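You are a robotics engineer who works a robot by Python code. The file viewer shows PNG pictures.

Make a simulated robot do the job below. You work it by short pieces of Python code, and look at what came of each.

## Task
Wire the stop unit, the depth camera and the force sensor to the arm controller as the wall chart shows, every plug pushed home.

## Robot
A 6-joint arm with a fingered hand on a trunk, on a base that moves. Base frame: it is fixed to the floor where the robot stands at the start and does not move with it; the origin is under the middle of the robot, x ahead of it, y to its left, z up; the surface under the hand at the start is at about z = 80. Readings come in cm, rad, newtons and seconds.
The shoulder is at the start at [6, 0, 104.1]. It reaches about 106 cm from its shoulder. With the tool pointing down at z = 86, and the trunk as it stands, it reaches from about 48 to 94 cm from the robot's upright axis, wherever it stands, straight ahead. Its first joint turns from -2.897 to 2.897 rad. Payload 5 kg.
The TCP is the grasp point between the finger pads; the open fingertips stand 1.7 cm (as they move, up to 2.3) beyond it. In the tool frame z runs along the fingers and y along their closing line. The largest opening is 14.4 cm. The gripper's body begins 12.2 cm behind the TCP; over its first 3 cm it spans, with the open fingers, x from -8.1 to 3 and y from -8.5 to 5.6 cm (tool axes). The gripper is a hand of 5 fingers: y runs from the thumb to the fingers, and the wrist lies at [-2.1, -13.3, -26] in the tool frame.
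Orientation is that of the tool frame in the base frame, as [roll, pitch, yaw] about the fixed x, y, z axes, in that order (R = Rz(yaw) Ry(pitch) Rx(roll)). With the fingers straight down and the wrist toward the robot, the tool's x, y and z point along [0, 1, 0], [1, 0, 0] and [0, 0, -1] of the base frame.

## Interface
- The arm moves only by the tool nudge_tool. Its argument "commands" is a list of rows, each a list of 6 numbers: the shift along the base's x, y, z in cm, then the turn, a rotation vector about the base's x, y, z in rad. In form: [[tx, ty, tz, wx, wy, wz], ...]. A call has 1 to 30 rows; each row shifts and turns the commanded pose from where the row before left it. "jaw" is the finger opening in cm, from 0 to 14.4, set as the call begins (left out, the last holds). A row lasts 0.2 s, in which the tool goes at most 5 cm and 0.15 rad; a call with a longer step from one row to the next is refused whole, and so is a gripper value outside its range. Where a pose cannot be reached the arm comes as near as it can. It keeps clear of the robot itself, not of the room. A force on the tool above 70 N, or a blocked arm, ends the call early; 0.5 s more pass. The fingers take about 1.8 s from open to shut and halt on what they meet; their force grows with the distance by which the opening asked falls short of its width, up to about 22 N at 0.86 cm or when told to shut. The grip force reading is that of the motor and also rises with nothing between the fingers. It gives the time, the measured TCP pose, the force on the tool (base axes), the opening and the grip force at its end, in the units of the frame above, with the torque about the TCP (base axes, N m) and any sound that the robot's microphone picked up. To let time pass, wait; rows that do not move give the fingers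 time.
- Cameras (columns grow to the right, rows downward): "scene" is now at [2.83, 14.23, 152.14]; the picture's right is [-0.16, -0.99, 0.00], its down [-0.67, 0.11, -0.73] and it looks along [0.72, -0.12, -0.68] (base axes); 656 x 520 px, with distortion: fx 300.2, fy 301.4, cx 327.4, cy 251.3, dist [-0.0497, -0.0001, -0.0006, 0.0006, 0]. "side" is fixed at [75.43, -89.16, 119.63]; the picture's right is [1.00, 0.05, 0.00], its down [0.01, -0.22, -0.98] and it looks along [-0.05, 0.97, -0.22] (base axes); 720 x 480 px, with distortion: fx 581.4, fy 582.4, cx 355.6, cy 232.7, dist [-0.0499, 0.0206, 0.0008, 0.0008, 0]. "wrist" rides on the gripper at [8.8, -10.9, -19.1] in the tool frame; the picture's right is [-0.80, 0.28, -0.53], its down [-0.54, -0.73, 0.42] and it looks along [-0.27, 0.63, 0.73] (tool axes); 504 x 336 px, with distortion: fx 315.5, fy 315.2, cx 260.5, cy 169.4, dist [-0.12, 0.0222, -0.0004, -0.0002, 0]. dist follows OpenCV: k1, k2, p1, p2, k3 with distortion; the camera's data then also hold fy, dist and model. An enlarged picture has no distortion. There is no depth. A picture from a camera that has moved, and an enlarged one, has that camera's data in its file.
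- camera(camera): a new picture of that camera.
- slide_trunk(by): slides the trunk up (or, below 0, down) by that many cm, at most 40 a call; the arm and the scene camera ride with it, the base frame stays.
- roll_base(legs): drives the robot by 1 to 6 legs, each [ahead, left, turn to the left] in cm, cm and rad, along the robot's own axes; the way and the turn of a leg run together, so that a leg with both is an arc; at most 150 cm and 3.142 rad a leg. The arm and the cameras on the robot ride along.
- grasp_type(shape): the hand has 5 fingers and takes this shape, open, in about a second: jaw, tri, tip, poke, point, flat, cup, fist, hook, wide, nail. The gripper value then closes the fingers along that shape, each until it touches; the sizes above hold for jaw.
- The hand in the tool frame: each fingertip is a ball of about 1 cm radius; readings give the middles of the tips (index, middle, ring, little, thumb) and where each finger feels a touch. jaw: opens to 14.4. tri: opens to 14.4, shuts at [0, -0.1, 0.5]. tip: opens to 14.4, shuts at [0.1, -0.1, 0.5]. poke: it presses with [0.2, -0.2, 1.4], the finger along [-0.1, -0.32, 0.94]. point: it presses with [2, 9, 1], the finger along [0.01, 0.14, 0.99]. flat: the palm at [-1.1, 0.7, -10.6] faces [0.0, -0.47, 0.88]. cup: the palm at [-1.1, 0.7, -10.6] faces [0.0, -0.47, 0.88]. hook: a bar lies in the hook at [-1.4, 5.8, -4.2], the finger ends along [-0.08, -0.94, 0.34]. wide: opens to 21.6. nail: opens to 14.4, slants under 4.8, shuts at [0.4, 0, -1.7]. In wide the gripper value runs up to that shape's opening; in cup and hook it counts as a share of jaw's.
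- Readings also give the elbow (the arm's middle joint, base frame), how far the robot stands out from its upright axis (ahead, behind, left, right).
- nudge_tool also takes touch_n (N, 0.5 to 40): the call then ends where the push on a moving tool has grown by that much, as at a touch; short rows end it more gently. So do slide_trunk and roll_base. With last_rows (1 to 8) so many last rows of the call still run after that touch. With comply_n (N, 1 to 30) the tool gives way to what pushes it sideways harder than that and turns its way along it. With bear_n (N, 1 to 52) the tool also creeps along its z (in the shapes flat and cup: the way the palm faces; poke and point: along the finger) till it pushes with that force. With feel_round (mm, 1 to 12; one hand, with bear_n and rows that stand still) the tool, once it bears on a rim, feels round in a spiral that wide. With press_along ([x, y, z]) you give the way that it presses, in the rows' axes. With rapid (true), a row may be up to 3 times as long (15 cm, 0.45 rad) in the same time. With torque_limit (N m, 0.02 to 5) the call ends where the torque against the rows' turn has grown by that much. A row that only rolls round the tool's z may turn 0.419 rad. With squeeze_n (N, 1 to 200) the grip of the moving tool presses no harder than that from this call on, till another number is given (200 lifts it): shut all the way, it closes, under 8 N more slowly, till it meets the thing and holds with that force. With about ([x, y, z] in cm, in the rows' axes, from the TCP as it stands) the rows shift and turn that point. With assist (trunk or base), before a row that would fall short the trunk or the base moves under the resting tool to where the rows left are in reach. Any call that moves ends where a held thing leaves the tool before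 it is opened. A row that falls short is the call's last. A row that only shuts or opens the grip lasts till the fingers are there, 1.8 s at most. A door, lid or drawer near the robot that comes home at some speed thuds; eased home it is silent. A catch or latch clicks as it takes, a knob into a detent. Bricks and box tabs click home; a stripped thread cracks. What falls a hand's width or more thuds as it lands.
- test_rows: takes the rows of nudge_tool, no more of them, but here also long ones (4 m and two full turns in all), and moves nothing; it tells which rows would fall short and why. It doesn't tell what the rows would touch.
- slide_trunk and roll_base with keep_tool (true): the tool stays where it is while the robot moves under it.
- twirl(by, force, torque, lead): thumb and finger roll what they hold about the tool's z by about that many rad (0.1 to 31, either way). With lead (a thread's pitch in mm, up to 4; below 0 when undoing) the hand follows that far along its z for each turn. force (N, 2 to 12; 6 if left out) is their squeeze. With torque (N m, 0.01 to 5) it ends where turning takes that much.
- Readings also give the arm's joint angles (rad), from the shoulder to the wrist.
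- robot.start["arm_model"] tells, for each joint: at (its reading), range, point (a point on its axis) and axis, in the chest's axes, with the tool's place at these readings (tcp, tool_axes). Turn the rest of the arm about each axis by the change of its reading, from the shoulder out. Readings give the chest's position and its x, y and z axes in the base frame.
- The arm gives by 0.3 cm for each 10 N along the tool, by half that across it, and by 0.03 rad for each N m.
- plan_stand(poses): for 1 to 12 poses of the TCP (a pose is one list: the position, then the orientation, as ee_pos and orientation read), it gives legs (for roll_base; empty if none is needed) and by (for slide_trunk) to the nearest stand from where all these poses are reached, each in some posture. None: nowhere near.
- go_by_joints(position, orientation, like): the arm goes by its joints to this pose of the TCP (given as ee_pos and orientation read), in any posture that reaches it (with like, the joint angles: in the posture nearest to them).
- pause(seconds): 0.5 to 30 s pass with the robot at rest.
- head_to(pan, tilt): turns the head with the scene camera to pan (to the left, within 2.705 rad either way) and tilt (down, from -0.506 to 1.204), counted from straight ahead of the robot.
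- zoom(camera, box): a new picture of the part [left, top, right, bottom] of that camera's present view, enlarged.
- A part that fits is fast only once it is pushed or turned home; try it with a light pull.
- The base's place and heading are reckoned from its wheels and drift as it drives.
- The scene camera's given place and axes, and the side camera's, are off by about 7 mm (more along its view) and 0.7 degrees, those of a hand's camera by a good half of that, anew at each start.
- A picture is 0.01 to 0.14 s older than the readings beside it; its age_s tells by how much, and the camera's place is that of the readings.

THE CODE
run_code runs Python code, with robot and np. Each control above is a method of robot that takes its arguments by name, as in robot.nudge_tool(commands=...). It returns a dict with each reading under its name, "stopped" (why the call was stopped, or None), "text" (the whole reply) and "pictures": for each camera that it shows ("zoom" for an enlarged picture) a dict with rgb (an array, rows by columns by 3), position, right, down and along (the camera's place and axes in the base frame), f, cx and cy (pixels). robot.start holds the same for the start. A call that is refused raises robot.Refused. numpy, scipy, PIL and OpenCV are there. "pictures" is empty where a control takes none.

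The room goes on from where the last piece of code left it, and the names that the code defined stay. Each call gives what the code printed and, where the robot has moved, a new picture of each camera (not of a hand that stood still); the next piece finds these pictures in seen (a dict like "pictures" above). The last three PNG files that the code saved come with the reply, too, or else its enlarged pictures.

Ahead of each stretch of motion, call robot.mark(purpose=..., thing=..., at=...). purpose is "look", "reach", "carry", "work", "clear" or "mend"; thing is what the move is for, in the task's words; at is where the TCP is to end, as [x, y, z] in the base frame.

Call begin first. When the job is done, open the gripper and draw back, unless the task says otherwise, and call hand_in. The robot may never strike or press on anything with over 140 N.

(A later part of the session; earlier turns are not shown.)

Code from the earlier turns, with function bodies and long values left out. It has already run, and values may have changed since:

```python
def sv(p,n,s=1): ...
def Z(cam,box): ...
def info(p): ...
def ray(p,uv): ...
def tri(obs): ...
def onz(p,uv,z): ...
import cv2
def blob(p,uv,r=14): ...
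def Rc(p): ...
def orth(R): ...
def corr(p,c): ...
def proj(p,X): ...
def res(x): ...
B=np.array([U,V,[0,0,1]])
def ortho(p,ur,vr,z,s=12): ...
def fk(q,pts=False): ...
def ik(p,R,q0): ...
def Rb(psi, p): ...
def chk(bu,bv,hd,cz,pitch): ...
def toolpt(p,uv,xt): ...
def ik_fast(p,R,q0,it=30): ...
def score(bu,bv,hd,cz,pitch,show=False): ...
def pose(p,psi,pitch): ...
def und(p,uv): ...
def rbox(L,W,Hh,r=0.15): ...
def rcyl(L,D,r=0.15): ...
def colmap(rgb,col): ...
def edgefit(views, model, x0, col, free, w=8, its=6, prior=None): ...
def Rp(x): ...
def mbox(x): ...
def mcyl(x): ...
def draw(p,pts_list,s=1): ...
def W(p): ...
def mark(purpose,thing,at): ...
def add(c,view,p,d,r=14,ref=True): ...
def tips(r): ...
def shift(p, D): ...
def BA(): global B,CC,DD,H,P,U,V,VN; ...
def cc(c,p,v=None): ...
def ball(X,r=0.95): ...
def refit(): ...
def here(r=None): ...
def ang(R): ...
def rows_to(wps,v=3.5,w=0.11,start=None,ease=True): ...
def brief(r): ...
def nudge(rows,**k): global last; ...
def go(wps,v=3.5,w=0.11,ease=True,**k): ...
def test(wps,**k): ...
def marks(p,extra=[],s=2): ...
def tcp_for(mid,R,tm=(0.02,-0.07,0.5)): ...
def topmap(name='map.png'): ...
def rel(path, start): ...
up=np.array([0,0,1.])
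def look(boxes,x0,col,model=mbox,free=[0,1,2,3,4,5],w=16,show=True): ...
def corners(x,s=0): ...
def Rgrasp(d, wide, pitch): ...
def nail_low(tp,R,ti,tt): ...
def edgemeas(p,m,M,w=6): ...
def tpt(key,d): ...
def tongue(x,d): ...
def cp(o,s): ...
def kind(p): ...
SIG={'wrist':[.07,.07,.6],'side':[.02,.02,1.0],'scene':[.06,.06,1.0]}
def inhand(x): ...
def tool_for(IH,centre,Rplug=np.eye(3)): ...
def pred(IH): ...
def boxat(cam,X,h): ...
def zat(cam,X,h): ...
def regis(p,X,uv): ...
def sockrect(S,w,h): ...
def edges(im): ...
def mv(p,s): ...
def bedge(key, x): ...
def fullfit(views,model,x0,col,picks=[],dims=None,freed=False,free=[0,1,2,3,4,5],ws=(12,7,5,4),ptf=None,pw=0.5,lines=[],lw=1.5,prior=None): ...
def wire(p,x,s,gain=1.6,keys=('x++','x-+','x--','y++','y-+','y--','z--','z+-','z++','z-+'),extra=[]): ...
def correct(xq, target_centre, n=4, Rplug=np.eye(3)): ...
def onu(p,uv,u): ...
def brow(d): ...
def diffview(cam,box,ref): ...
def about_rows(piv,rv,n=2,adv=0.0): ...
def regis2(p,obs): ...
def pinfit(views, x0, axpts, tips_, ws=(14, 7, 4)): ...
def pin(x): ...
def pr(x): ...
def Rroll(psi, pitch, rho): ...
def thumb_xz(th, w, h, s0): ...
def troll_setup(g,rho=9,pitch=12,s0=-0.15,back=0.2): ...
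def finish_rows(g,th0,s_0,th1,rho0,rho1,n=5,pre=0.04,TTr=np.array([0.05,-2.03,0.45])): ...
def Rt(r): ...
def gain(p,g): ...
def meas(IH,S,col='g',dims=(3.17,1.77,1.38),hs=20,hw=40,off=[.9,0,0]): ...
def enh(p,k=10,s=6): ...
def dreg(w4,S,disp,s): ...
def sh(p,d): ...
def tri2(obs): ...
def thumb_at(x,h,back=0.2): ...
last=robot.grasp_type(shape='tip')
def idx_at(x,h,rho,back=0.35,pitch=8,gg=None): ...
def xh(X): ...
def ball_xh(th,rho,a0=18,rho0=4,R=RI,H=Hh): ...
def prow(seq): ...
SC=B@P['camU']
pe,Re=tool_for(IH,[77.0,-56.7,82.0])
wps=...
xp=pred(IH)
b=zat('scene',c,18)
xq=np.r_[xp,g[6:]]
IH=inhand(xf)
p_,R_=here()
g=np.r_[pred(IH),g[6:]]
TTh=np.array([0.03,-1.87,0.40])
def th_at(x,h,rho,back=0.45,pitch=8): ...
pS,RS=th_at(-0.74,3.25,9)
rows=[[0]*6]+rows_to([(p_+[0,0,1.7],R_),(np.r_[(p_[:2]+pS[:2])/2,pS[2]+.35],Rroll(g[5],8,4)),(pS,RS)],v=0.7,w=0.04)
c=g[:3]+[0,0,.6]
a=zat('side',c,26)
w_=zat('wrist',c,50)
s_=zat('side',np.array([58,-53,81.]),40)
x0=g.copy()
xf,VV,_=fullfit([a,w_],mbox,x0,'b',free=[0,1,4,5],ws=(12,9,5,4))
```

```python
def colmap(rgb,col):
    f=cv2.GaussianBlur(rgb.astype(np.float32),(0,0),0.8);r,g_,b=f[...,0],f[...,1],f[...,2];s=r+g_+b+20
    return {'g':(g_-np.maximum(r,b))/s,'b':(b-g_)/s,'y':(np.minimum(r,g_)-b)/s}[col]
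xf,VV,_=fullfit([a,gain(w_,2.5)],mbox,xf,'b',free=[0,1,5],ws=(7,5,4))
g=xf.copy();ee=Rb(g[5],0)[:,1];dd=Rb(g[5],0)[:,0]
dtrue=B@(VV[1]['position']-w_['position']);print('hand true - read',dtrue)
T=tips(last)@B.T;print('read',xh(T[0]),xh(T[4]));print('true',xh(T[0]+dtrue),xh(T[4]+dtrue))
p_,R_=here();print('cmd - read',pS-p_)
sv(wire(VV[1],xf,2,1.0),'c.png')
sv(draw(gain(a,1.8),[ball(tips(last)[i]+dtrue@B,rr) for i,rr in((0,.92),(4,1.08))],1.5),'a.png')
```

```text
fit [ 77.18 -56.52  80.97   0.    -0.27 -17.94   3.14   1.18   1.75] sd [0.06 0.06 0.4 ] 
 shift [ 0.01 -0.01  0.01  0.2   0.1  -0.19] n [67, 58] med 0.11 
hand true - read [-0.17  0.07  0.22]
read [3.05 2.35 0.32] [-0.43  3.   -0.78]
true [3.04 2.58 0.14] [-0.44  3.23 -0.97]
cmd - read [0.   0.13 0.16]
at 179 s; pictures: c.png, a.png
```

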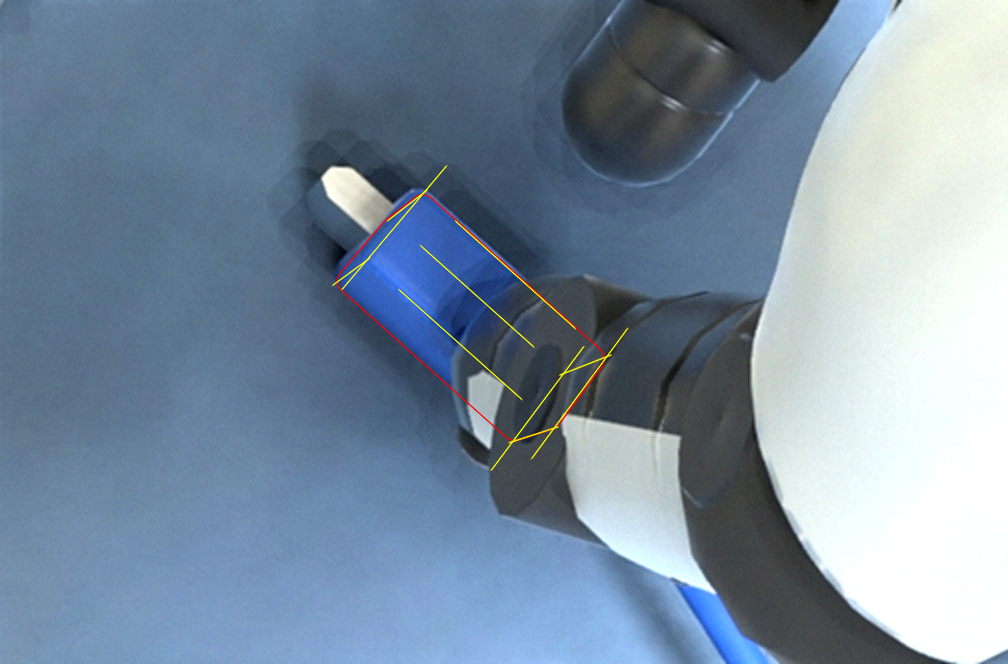

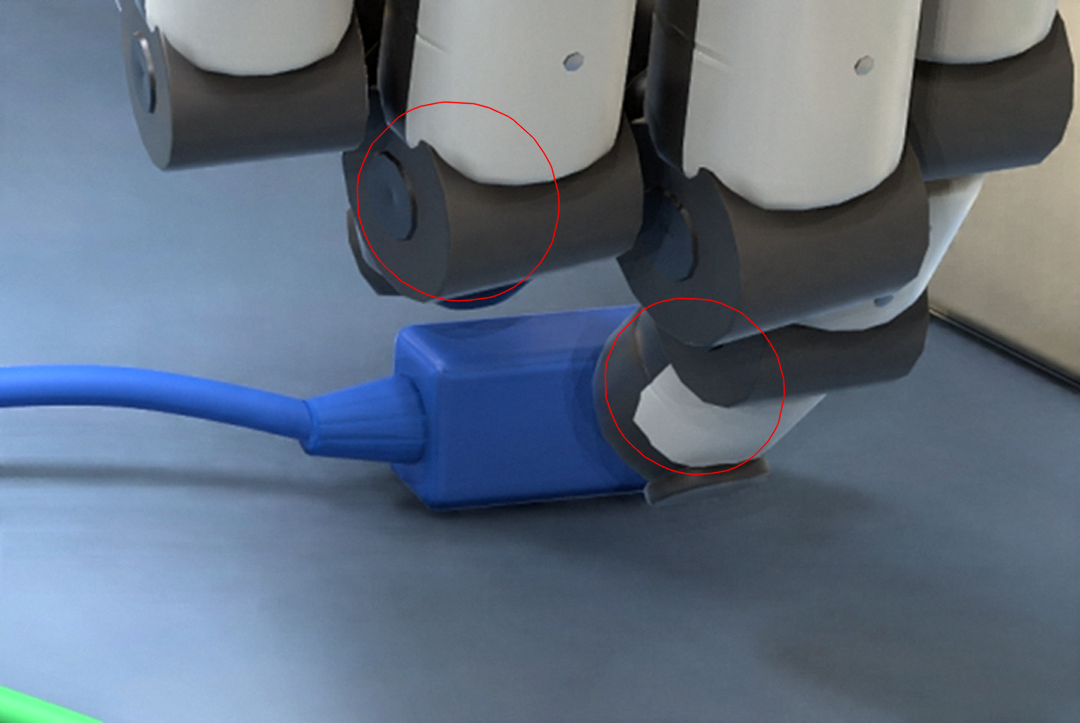

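```python
p_,R_=here();Tt=p_+R_@np.array([-0.02,-1.91,0.45])
tgt=Tt+ee*(-0.26)+dd*0.52+[0,0,-0.1]
Rn=Rroll(g[5],8,9);pn=tgt-Rn@np.array([-0.02,-1.91,0.45])
rows=rows_to([(pn,Rn)],v=0.5,w=0.06,ease=True)+[brow((0,0,-.09))]*7
nudge(rows,touch_n=2.5)
T=tips(last)@B.T;print('index',xh(T[0]),'thumb',xh(T[4]))
def tdir(i):
    t=last['touch'][i]
    if t is None: return None
    p,R=here();v=R@(np.array(t)-np.array(last['fingertips'][i]));return np.round([v@ee,v[2],v@dd],2)
print('contact dir',tdir(0),tdir(4))
a=zat('side',c,26);w_=zat('wrist',c,50)
for p,n,s in zip((a,w_),('a.png','c.png'),(1.5,2)): sv(draw(gain(p,1.8),[ball(tips(last)[i],rr) for i,rr in((0,.92),(4,1.08))]+[mbox(g)],s),n)
```

```text
t 182.6 stop stopped in row 14: the force on the tool changed by as much as was asked; the commanded pose now lies on the row's line, as far along as the tool got | p [ 76.65 -57.5   83.  ] ang [-17.84   7.89  -8.83] F [0.25 0.78 0.8 ] w 1.62 gf 0.2
   tips [0.12, 1.8, 0.57] [-0.02, -1.91, 0.49] q [0.358, 0.773, 0.0, 0.93, -0.97, 1.576, 1.213]
   > touch: [-, -, -, -, [-0.14, -1.58, 1.32]]
   > joints allow a turn about the tool's z of: [0.349, -1.047]
   > stopped in row 14: the force on the tool changed by as much as was asked; the commanded pose now lies on the row's line, as far along as the tool got
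index [2.79 2.11 0.  ] thumb [-0.87  2.74 -0.15]
contact dir None [ 0.2  -0.88 -0.  ]
at 183 s; pictures: scene, wrist, side, a.png, c.png
```

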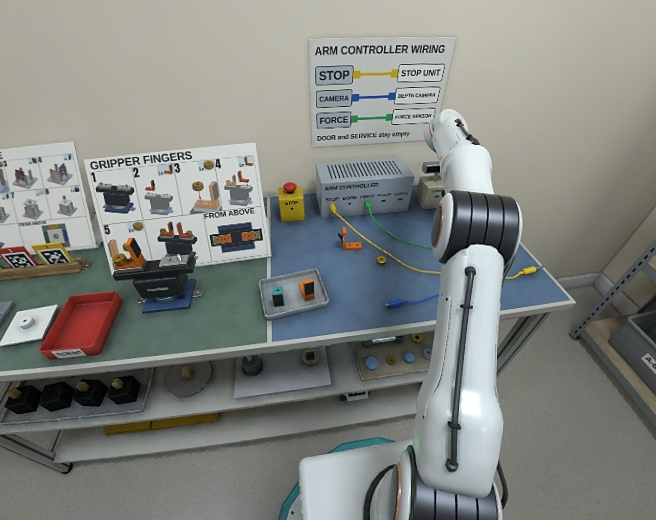

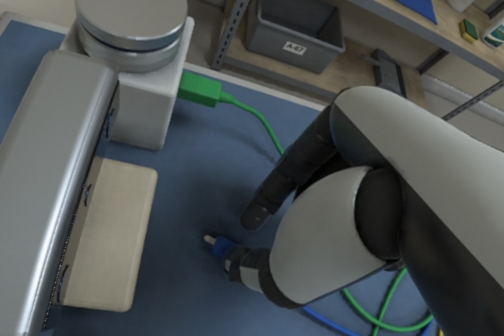

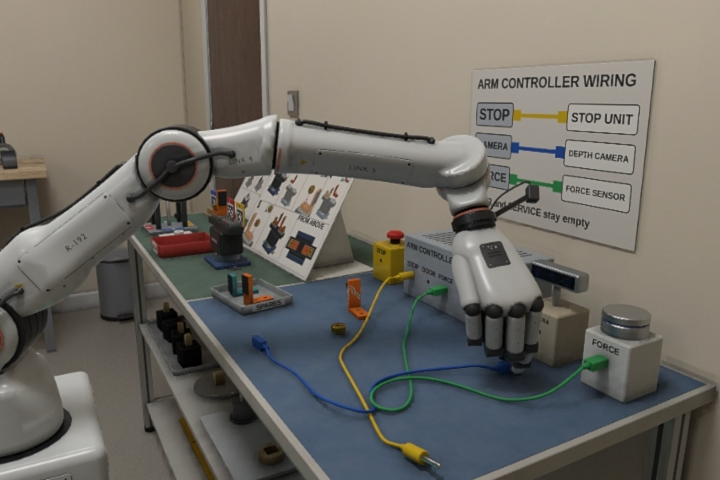

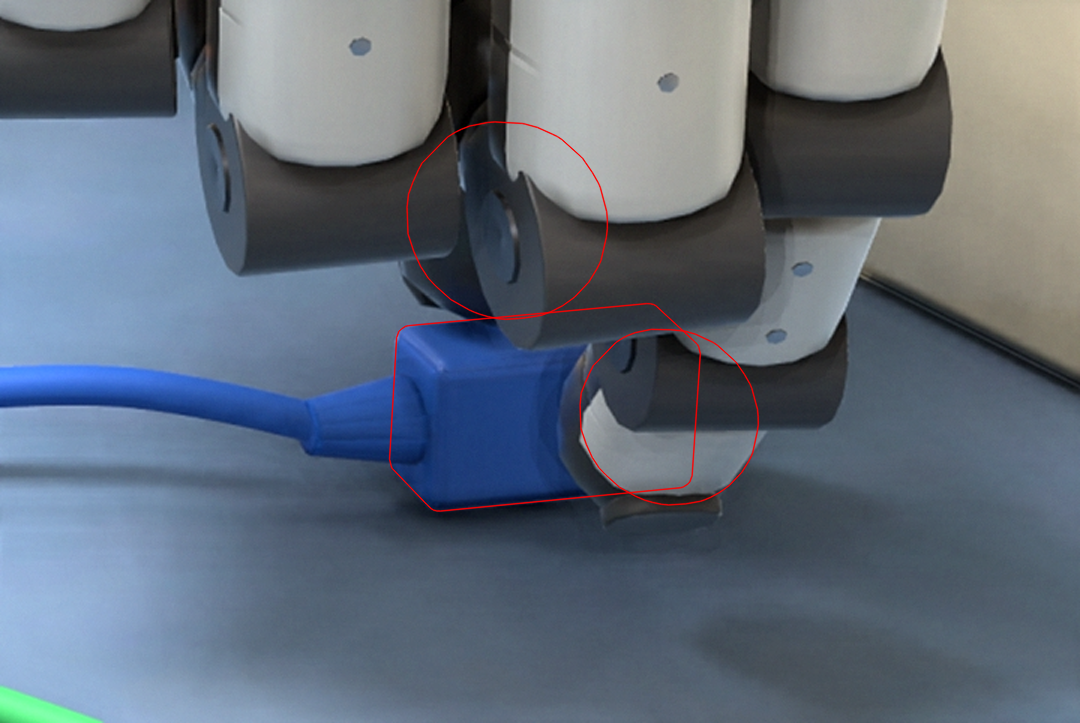

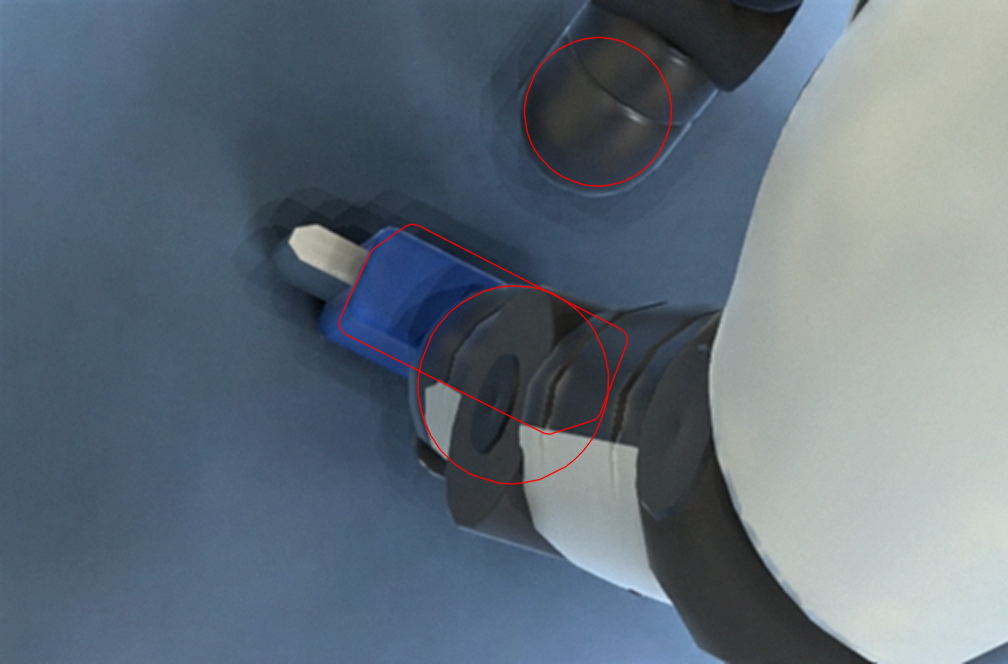

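```python
ths=(0,0,0,3,8,14,20,26,32,38,44,50,55,60)
X=[ee*thumb_xz(t,1.18,1.77,-0.18)[0]+up*thumb_xz(t,1.18,1.77,-0.18)[1] for t in ths]
print([np.round(thumb_xz(t,1.18,1.77,-0.18),2).tolist() for t in ths])
nudge(rel(X[1:],X[0]),bear_n=3,press_along=[0,0,-1])
T=tips(last)@B.T;print('index',xh(T[0]),'thumb',xh(T[4]))
print('contact dir',tdir(0),tdir(4))
c=g[:3]-ee*1.0+[0,0,.2]
a=zat('side',c,26);w_=zat('wrist',c,44)
for p,n,s in zip((a,w_),('a.png','c.png'),(1.5,2)): sv(gain(p,2.0),n,s)
```

```text
[[-0.18, 2.77], [-0.18, 2.77], [-0.18, 2.77], [-0.27, 2.77], [-0.43, 2.76], [-0.61, 2.72], [-0.79, 2.68], [-0.97, 2.63], [-1.15, 2.57], [-1.33, 2.5], [-1.5, 2.43], [-1.68, 2.34], [-1.83, 2.25], [-1.97, 2.16]]
t 185.6 stop None | p [ 77.18 -55.78  82.1 ] ang [-17.78   8.    -8.72] F [0.94 0.94 1.5 ] w 1.62 gf 0.2
   tips [0.12, 1.8, 0.57] [-0.02, -1.91, 0.49] q [0.332, 0.77, 0.0, 0.951, -0.974, 1.571, 1.248]
   > touch: [-, -, -, -, [-0.09, -0.95, 0.83]]
   > joints allow a turn about the tool's z of: [0.349, -1.047]
index [ 0.99  1.22 -0.03] thumb [-2.67  1.84 -0.19]
contact dir None [ 0.9  -0.49 -0.02]
at 186 s; pictures: scene, wrist, side, a.png, c.png
```

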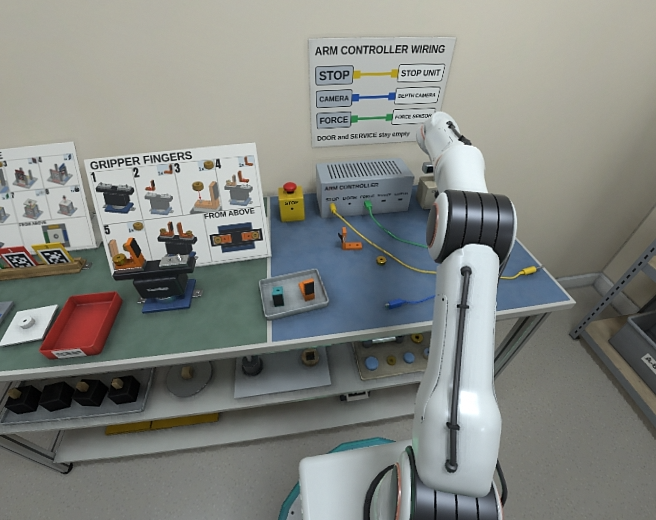

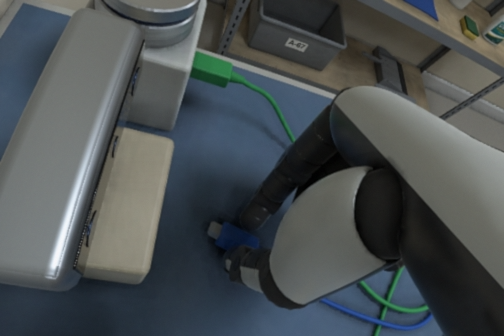

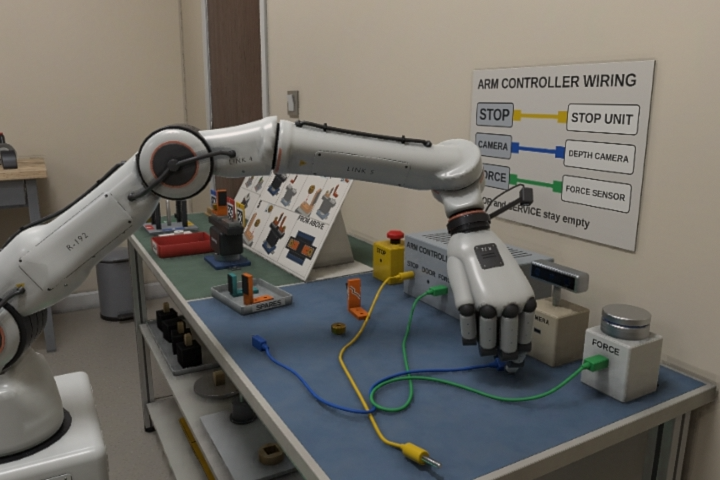

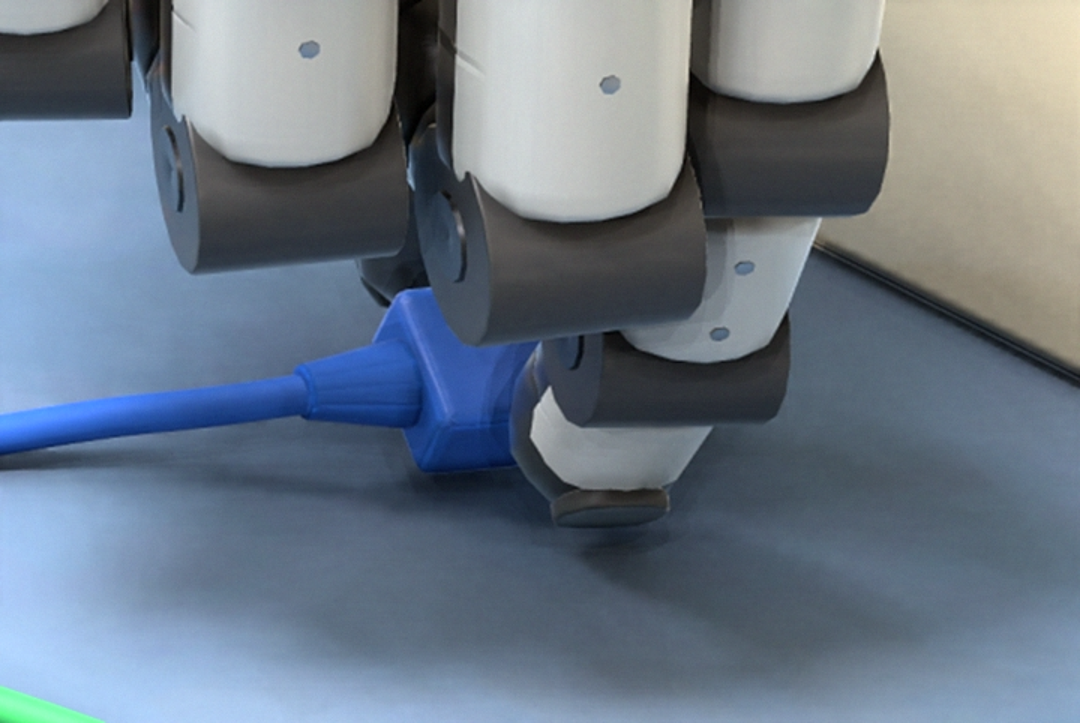

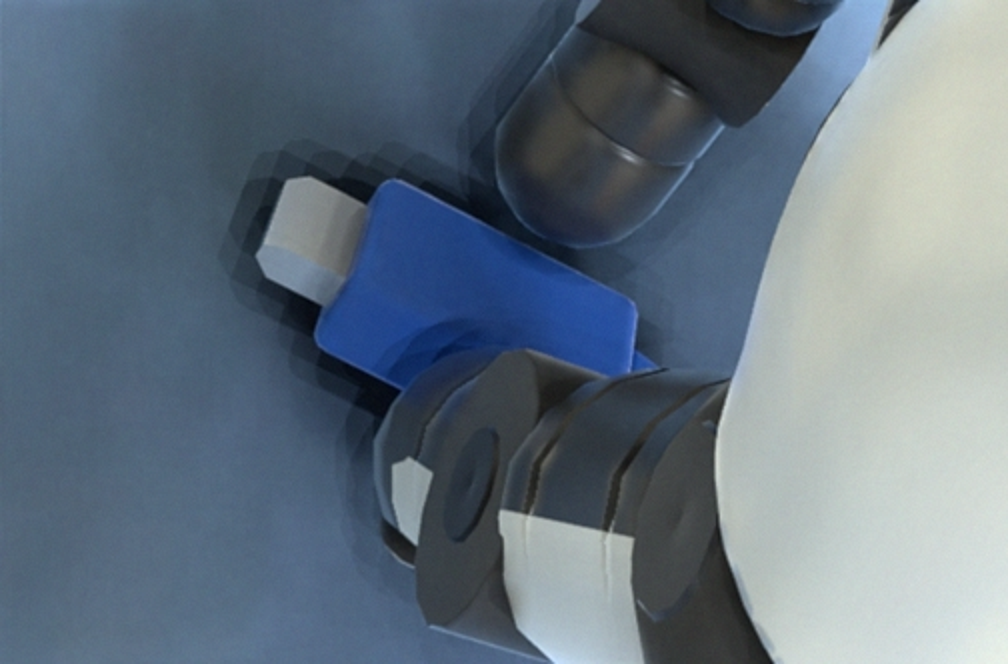

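```python
th=np.radians(61)
cen=np.r_[g[:2],80.08]-ee*0.59+ee*(0.59*np.cos(th)-0.885*np.sin(th))+up*(0.59*np.sin(th)+0.885*np.cos(th))
x0=np.r_[cen,29,0,g[5],3.14,1.75,1.18]
xf,VV,_=fullfit([a,gain(w_,2.0)],mbox,x0,'b',ws=(15,9,5,4));print(x0)
dtrue=B@(VV[1]['position']-w_['position']);print('hand true - read',dtrue)
T=tips(last)@B.T;print('true',xh(T[0]+dtrue),xh(T[4]+dtrue))
print('corners',[xh(q).tolist() for q in corners(xf,-.3)])
sv(wire(VV[1],xf,2,1.0,extra=[ball(tips(last)[i]+dtrue@B,rr) for i,rr in((0,.92),(4,1.08))]),'c.png')
sv(wire(VV[0],xf,1.5,2.0,extra=[ball(tips(last)[i]+dtrue@B,rr) for i,rr in((0,.92),(4,1.08))]),'a.png')
```

```text
fit [ 77.61 -55.44  80.9   27.34   2.71 -18.07   3.14   1.75   1.18] sd [0.12 0.13 0.08 2.46 1.25 0.61] 
 shift [ 0.01  0.    0.01  0.06  0.15 -0.83] n [18, 48] med 0.36 
[ 77.51 -55.5   81.03  29.     0.   -17.94   3.14   1.75   1.18]
hand true - read [0.17 0.31 0.76]
true [0.64 1.98 0.03] [-3.02  2.6  -0.12]
corners [[-0.65, -0.08, -0.27], [-0.11, 0.97, -0.22], [-2.21, 0.72, -0.22], [-1.67, 1.77, -0.18]]
at 186 s; pictures: c.png, a.png
```

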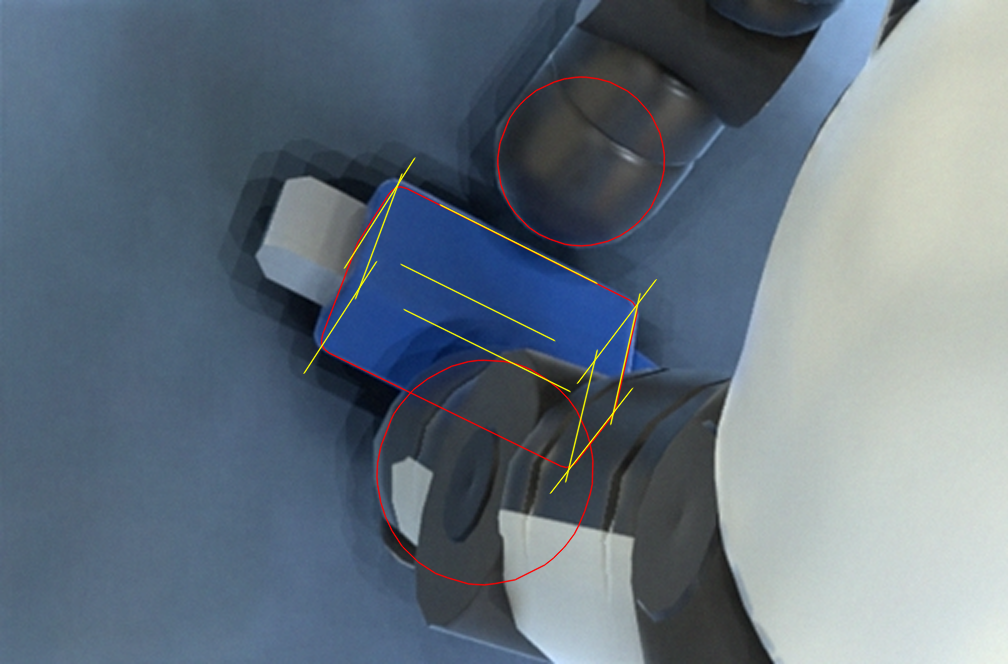

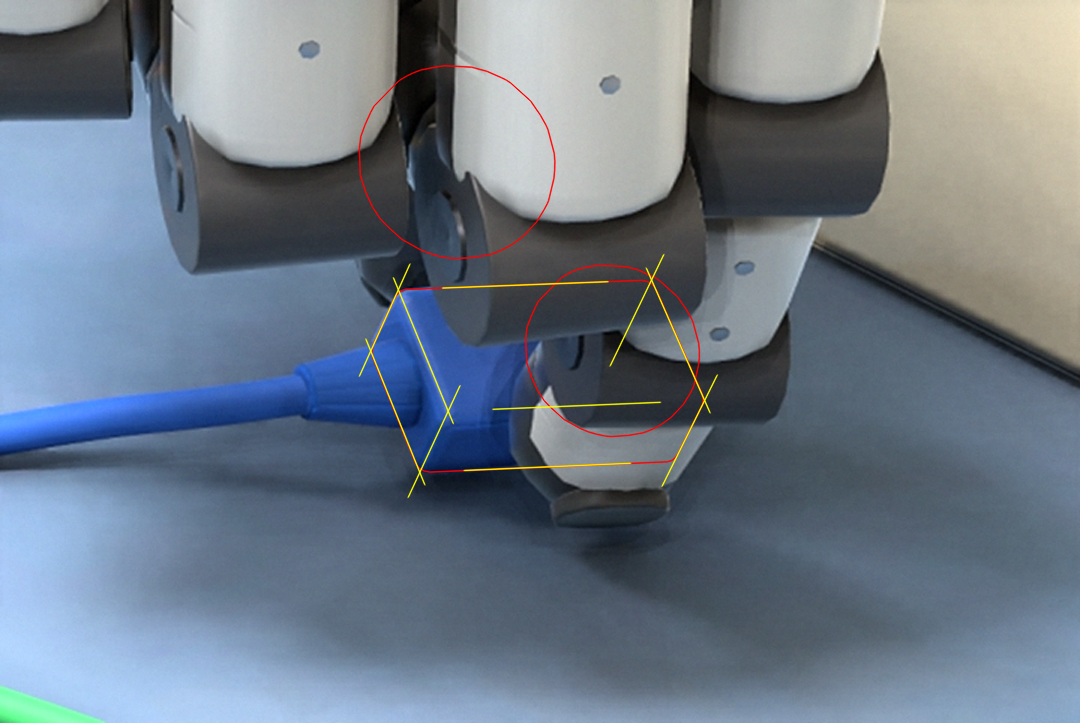

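```python
TTh=np.array([-0.02,-1.91,0.49])
def fin(th,rho,th0=62,rho0=8.8,s0=0.78):
    t=np.radians(th);s=s0+np.radians((th-th0)-(rho0-rho));R=Rroll(g[5],8,rho)
    return ee*(s*np.cos(t)-2.77*np.sin(t))+up*(s*np.sin(t)+2.77*np.cos(t))-R@TTh,R
sched=[(62,8.8),(64.5,8.8),(67,8.7),(70,7.6),(73,6.3),(76,4.8),(79,3.3),(82,1.6),(84.5,0.2)]
seq=[fin(*q) for q in sched]
nudge(prow(seq)+[[0]*6])
T=tips(last)@B.T;print('index',xh(T[0]),'thumb',xh(T[4]))
print('contact dir',tdir(0),tdir(4))
c=g[:3]-ee*1.3
a=zat('side',c,22);w_=zat('wrist',c,40)
for p,n,s in zip((a,w_),('a.png','c.png'),(1.5,2)): sv(gain(p,2.0),n,s)
```

```text
t 187.8 stop None | p [ 77.21 -55.3   81.81] ang [-17.77   7.73   0.2 ] F [ 0.44 -0.62  0.9 ] w 1.43 gf 0.0
   tips [0.12, 1.8, 0.57] [-0.03, -1.84, 0.48] q [0.262, 0.785, 0.0, 0.979, -1.152, 1.6, 1.337]
   > touch: [[0.15, 0.91, 0.62], -, -, -, [-0.21, -1.15, 0.91]]
   > joints allow a turn about the tool's z of: [0.349, -1.222]
index [ 0.63  1.2  -0.14] thumb [-3.01  1.25 -0.31]
contact dir [-0.89 -0.05  0.03] [ 0.69 -0.45 -0.12]
at 188 s; pictures: scene, wrist, side, a.png, c.png
```

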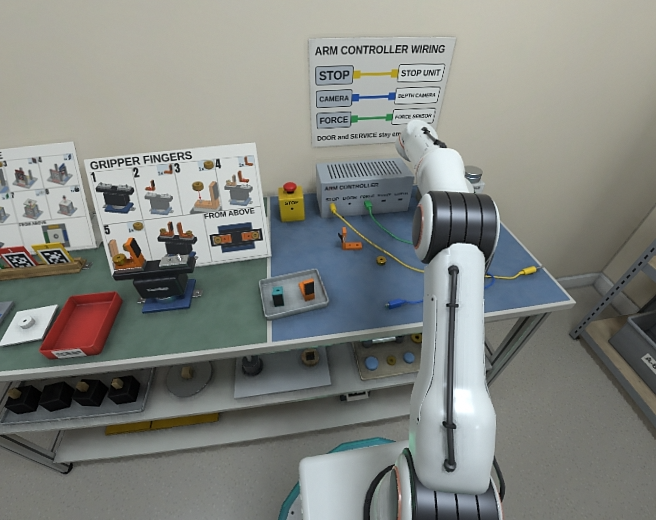

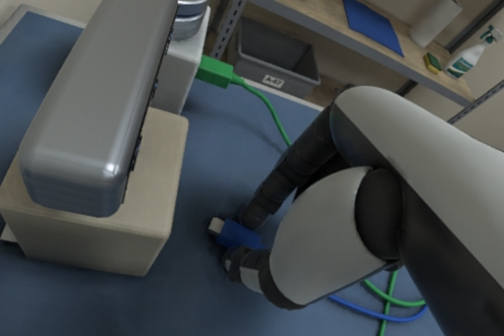

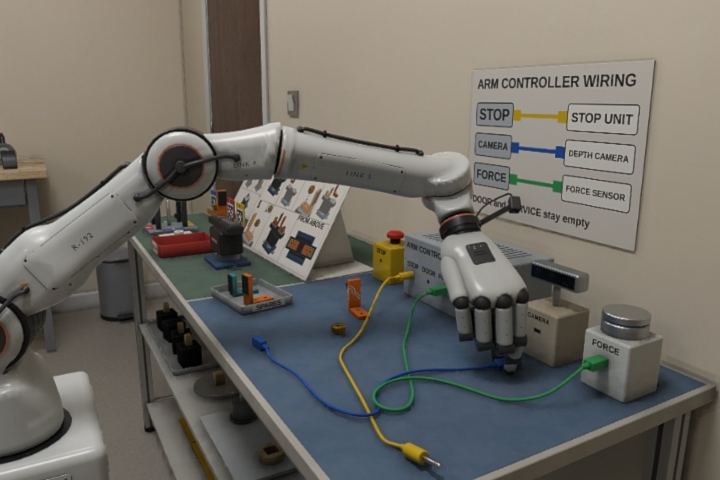

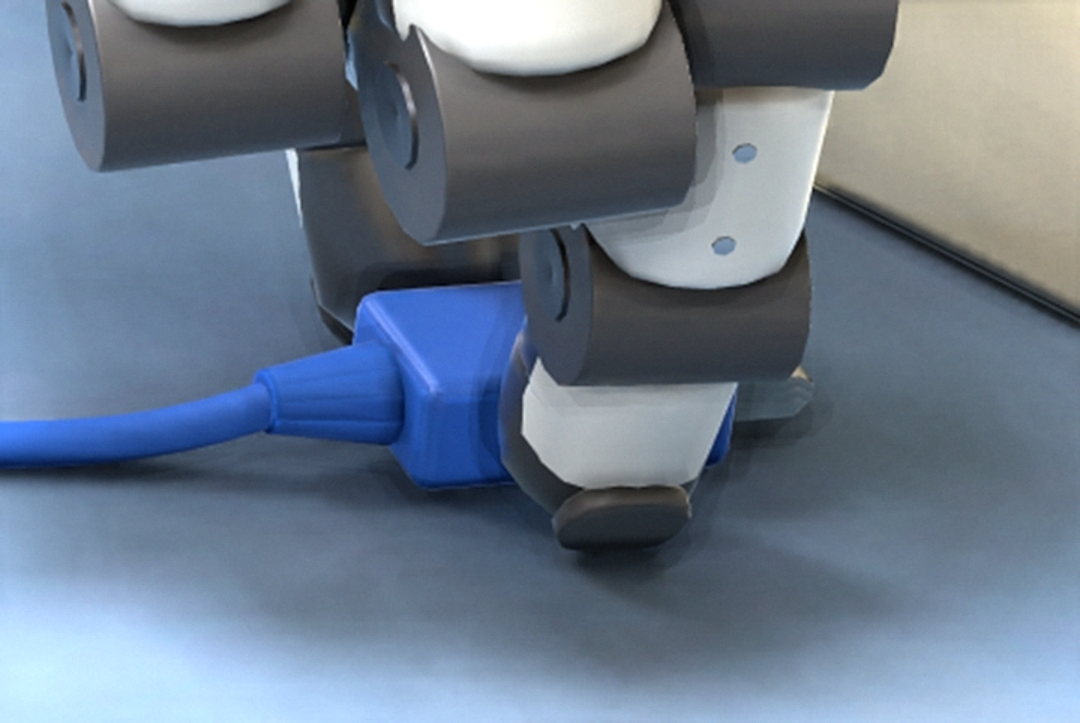

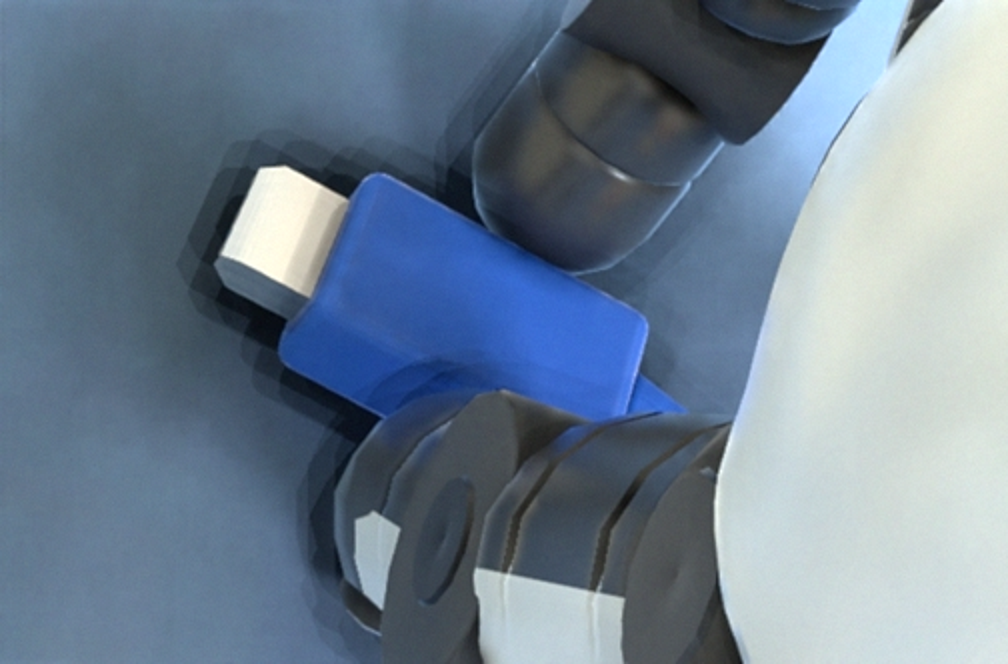

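```python
mark('reach','blue plug for the depth camera',here()[0])
nudge([[0]*6]*3,jaw=0,squeeze_n=10)
print('contact dir',tdir(0),tdir(4))
a=zat('side',c,22);w_=zat('wrist',c,40)
th=np.radians(78)
cen=np.r_[g[:2],80.08]-ee*0.5+ee*(0.59*np.cos(th)-0.885*np.sin(th))+up*(0.59*np.sin(th)+0.885*np.cos(th))
x0=np.r_[cen,12,0,g[5],3.14,1.75,1.18]
SIG['wrist']=[.07,.07,.08]
xf,VV,_=fullfit([a,gain(w_,2.0)],mbox,x0,'b',ws=(15,9,5,4));print(x0)
sv(wire(VV[1],xf,2,1.0),'c.png');sv(wire(VV[0],xf,1.5,2.0),'a.png')
T=tips(last)@B.T
for i in (0,4): print('tip in plug frame',Rp(xf).T@(T[i]-xf[:3]))
IH=inhand(xf)
```

```text
t 189.7 stop None | p [ 77.22 -55.29  81.78] ang [-17.77   7.73   0.2 ] F [0.64 0.07 0.  ] w 1.42 gf 9.8
   tips [0.12, 1.59, 0.66] [0.06, -1.74, 0.36] q [0.262, 0.785, 0.0, 0.977, -1.152, 1.602, 1.337]
   > mean force: [0.13, 0.35, 0.36]
   > touch: [[0.12, 0.81, 0.59], -, -, -, [0.0, -1.06, 0.42]]
   > joints allow a turn about the tool's z of: [0.349, -1.222]
contact dir [-0.78  0.07 -0.01] [ 0.68 -0.07 -0.05]
fit [ 77.52 -55.2   80.41  49.69   6.94 -19.58   3.14   1.75   1.18] sd [0.25 0.27 0.17 0.86 0.75 0.49] 
 shift [ 0.01  0.    0.03  0.14  0.34 -0.06] n [5, 77] med 0.47 
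[ 77.56 -55.34  80.84  12.     0.   -17.94   3.14   1.75   1.18]
tip in plug frame [-0.08 -0.59  1.82]
tip in plug frame [-0.32  1.75 -0.55]
in tool [ 0.07 -0.18  1.39] [-130.35  -14.67    1.84]
at 190 s; pictures: scene, wrist, side, c.png, a.png
```

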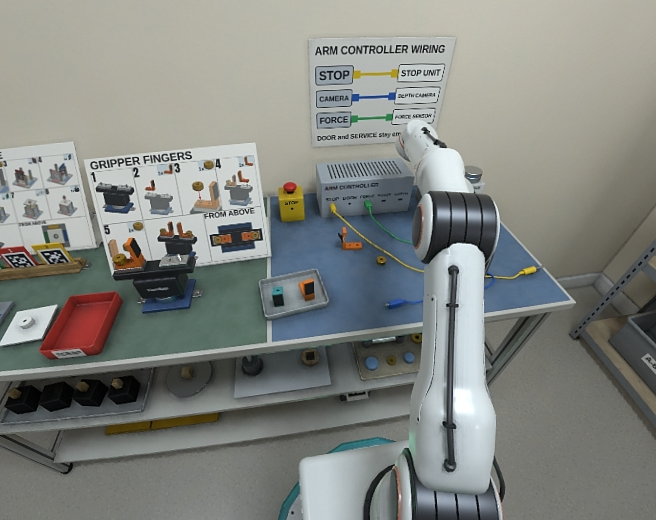

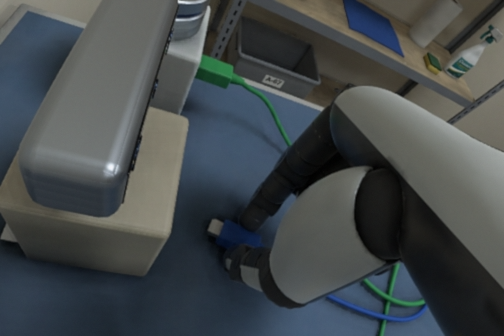

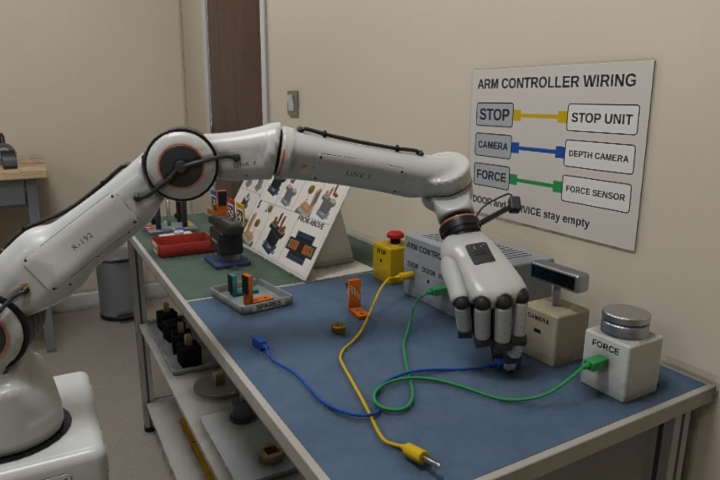

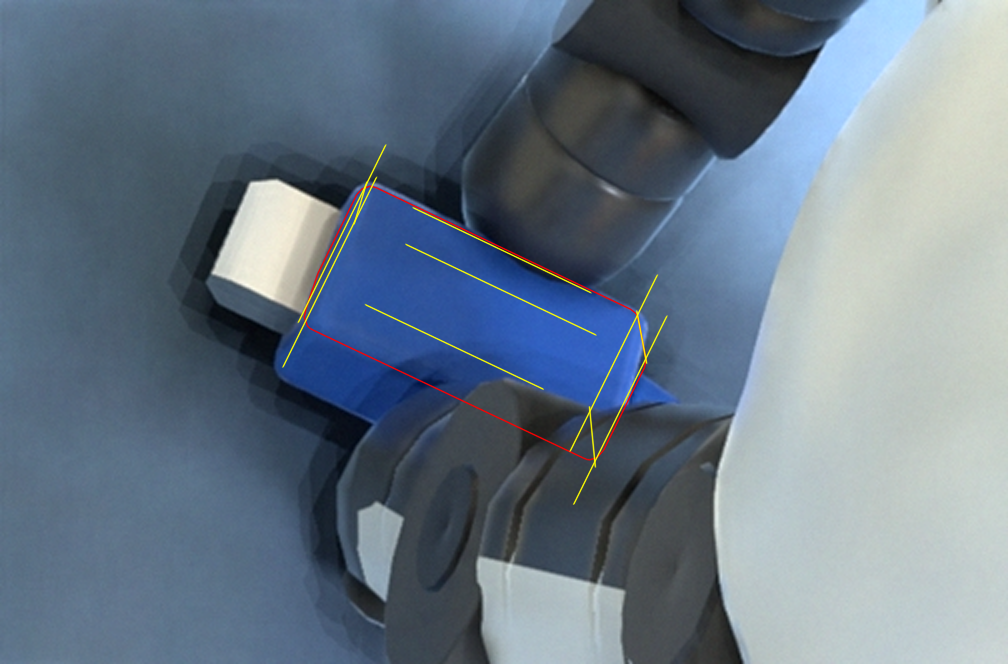

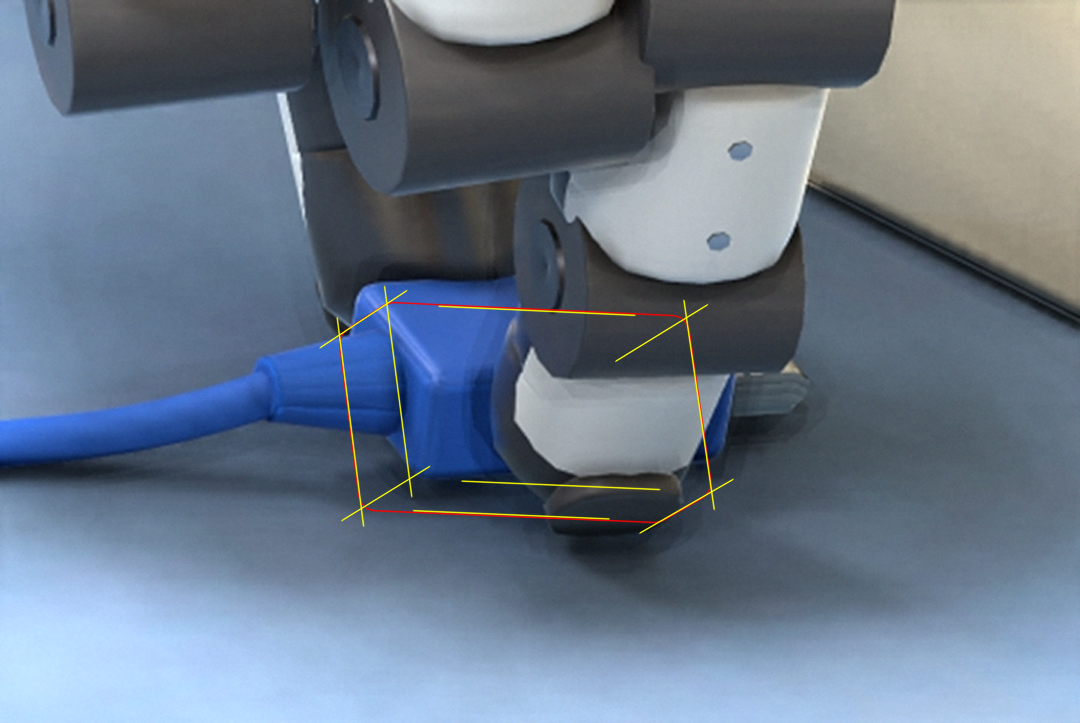

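```python
dB_=[1.2,.45,2.52,.18,.15];DB=(3.14,1.75,1.18)
p_,R_=here();T=tips(last)@B.T
xn=np.r_[(T[0]+T[4])/2+dd*0.3+[0,0,-.48],6,0,g[5]-1,DB]
IH=inhand(xn)
pp,Rq=tool_for(IH,SC-[2.52+1.9,0,0]);print(pp,ang(Rq))
for nm,q in dict(cam=[8.8,-10.9,-19.1],b1=[3.4,0,-10]).items(): print(nm,pp+Rq@np.array(q))
mark('carry','blue plug to the depth camera',pp)
go([(p_+[0,0,1.2],R_),(pp,Rq)],v=1.0,w=0.06)
a,w_,xq=meas(IH,SC,dims=DB,hs=24,hw=46,off=[1.4,0,0])
sv(draw(gain(a,2.2),[mbox(xq),tongue(xq,dB_),sockrect(SC,1.3,.55)],1.5),'a.png');sv(draw(gain(w_,2.0),[mbox(xq),tongue(xq,dB_),sockrect(SC,1.3,.55)],2),'b.png')
```

```text
in tool [ 0.32 -0.08  1.03] [-173.96   -7.74    1.18]
[ 79.07 -55.3   86.02] [1.18 7.61 6.2 ]
cam [ 84.99 -42.16 104.82]
b1 [ 81.09 -54.14  96.32]
t 191.9 stop None | p [ 78.99 -55.17  86.02] ang [0.87 7.55 6.17] F [-0.32  0.43 -0.2 ] w 1.51 gf 10.1
   tips [0.12, 1.59, 0.66] [0.06, -1.74, 0.36] q [0.251, 0.661, 0.0, 1.117, -1.148, 1.337, 1.229]
   > touch: [[0.14, 0.95, 0.48], -, -, -, [0.01, -0.93, 0.5]]
   > joints allow a turn about the tool's z of: [0.524, -0.873]
at 192 s; pictures: scene, wrist, side, a.png, b.png
```

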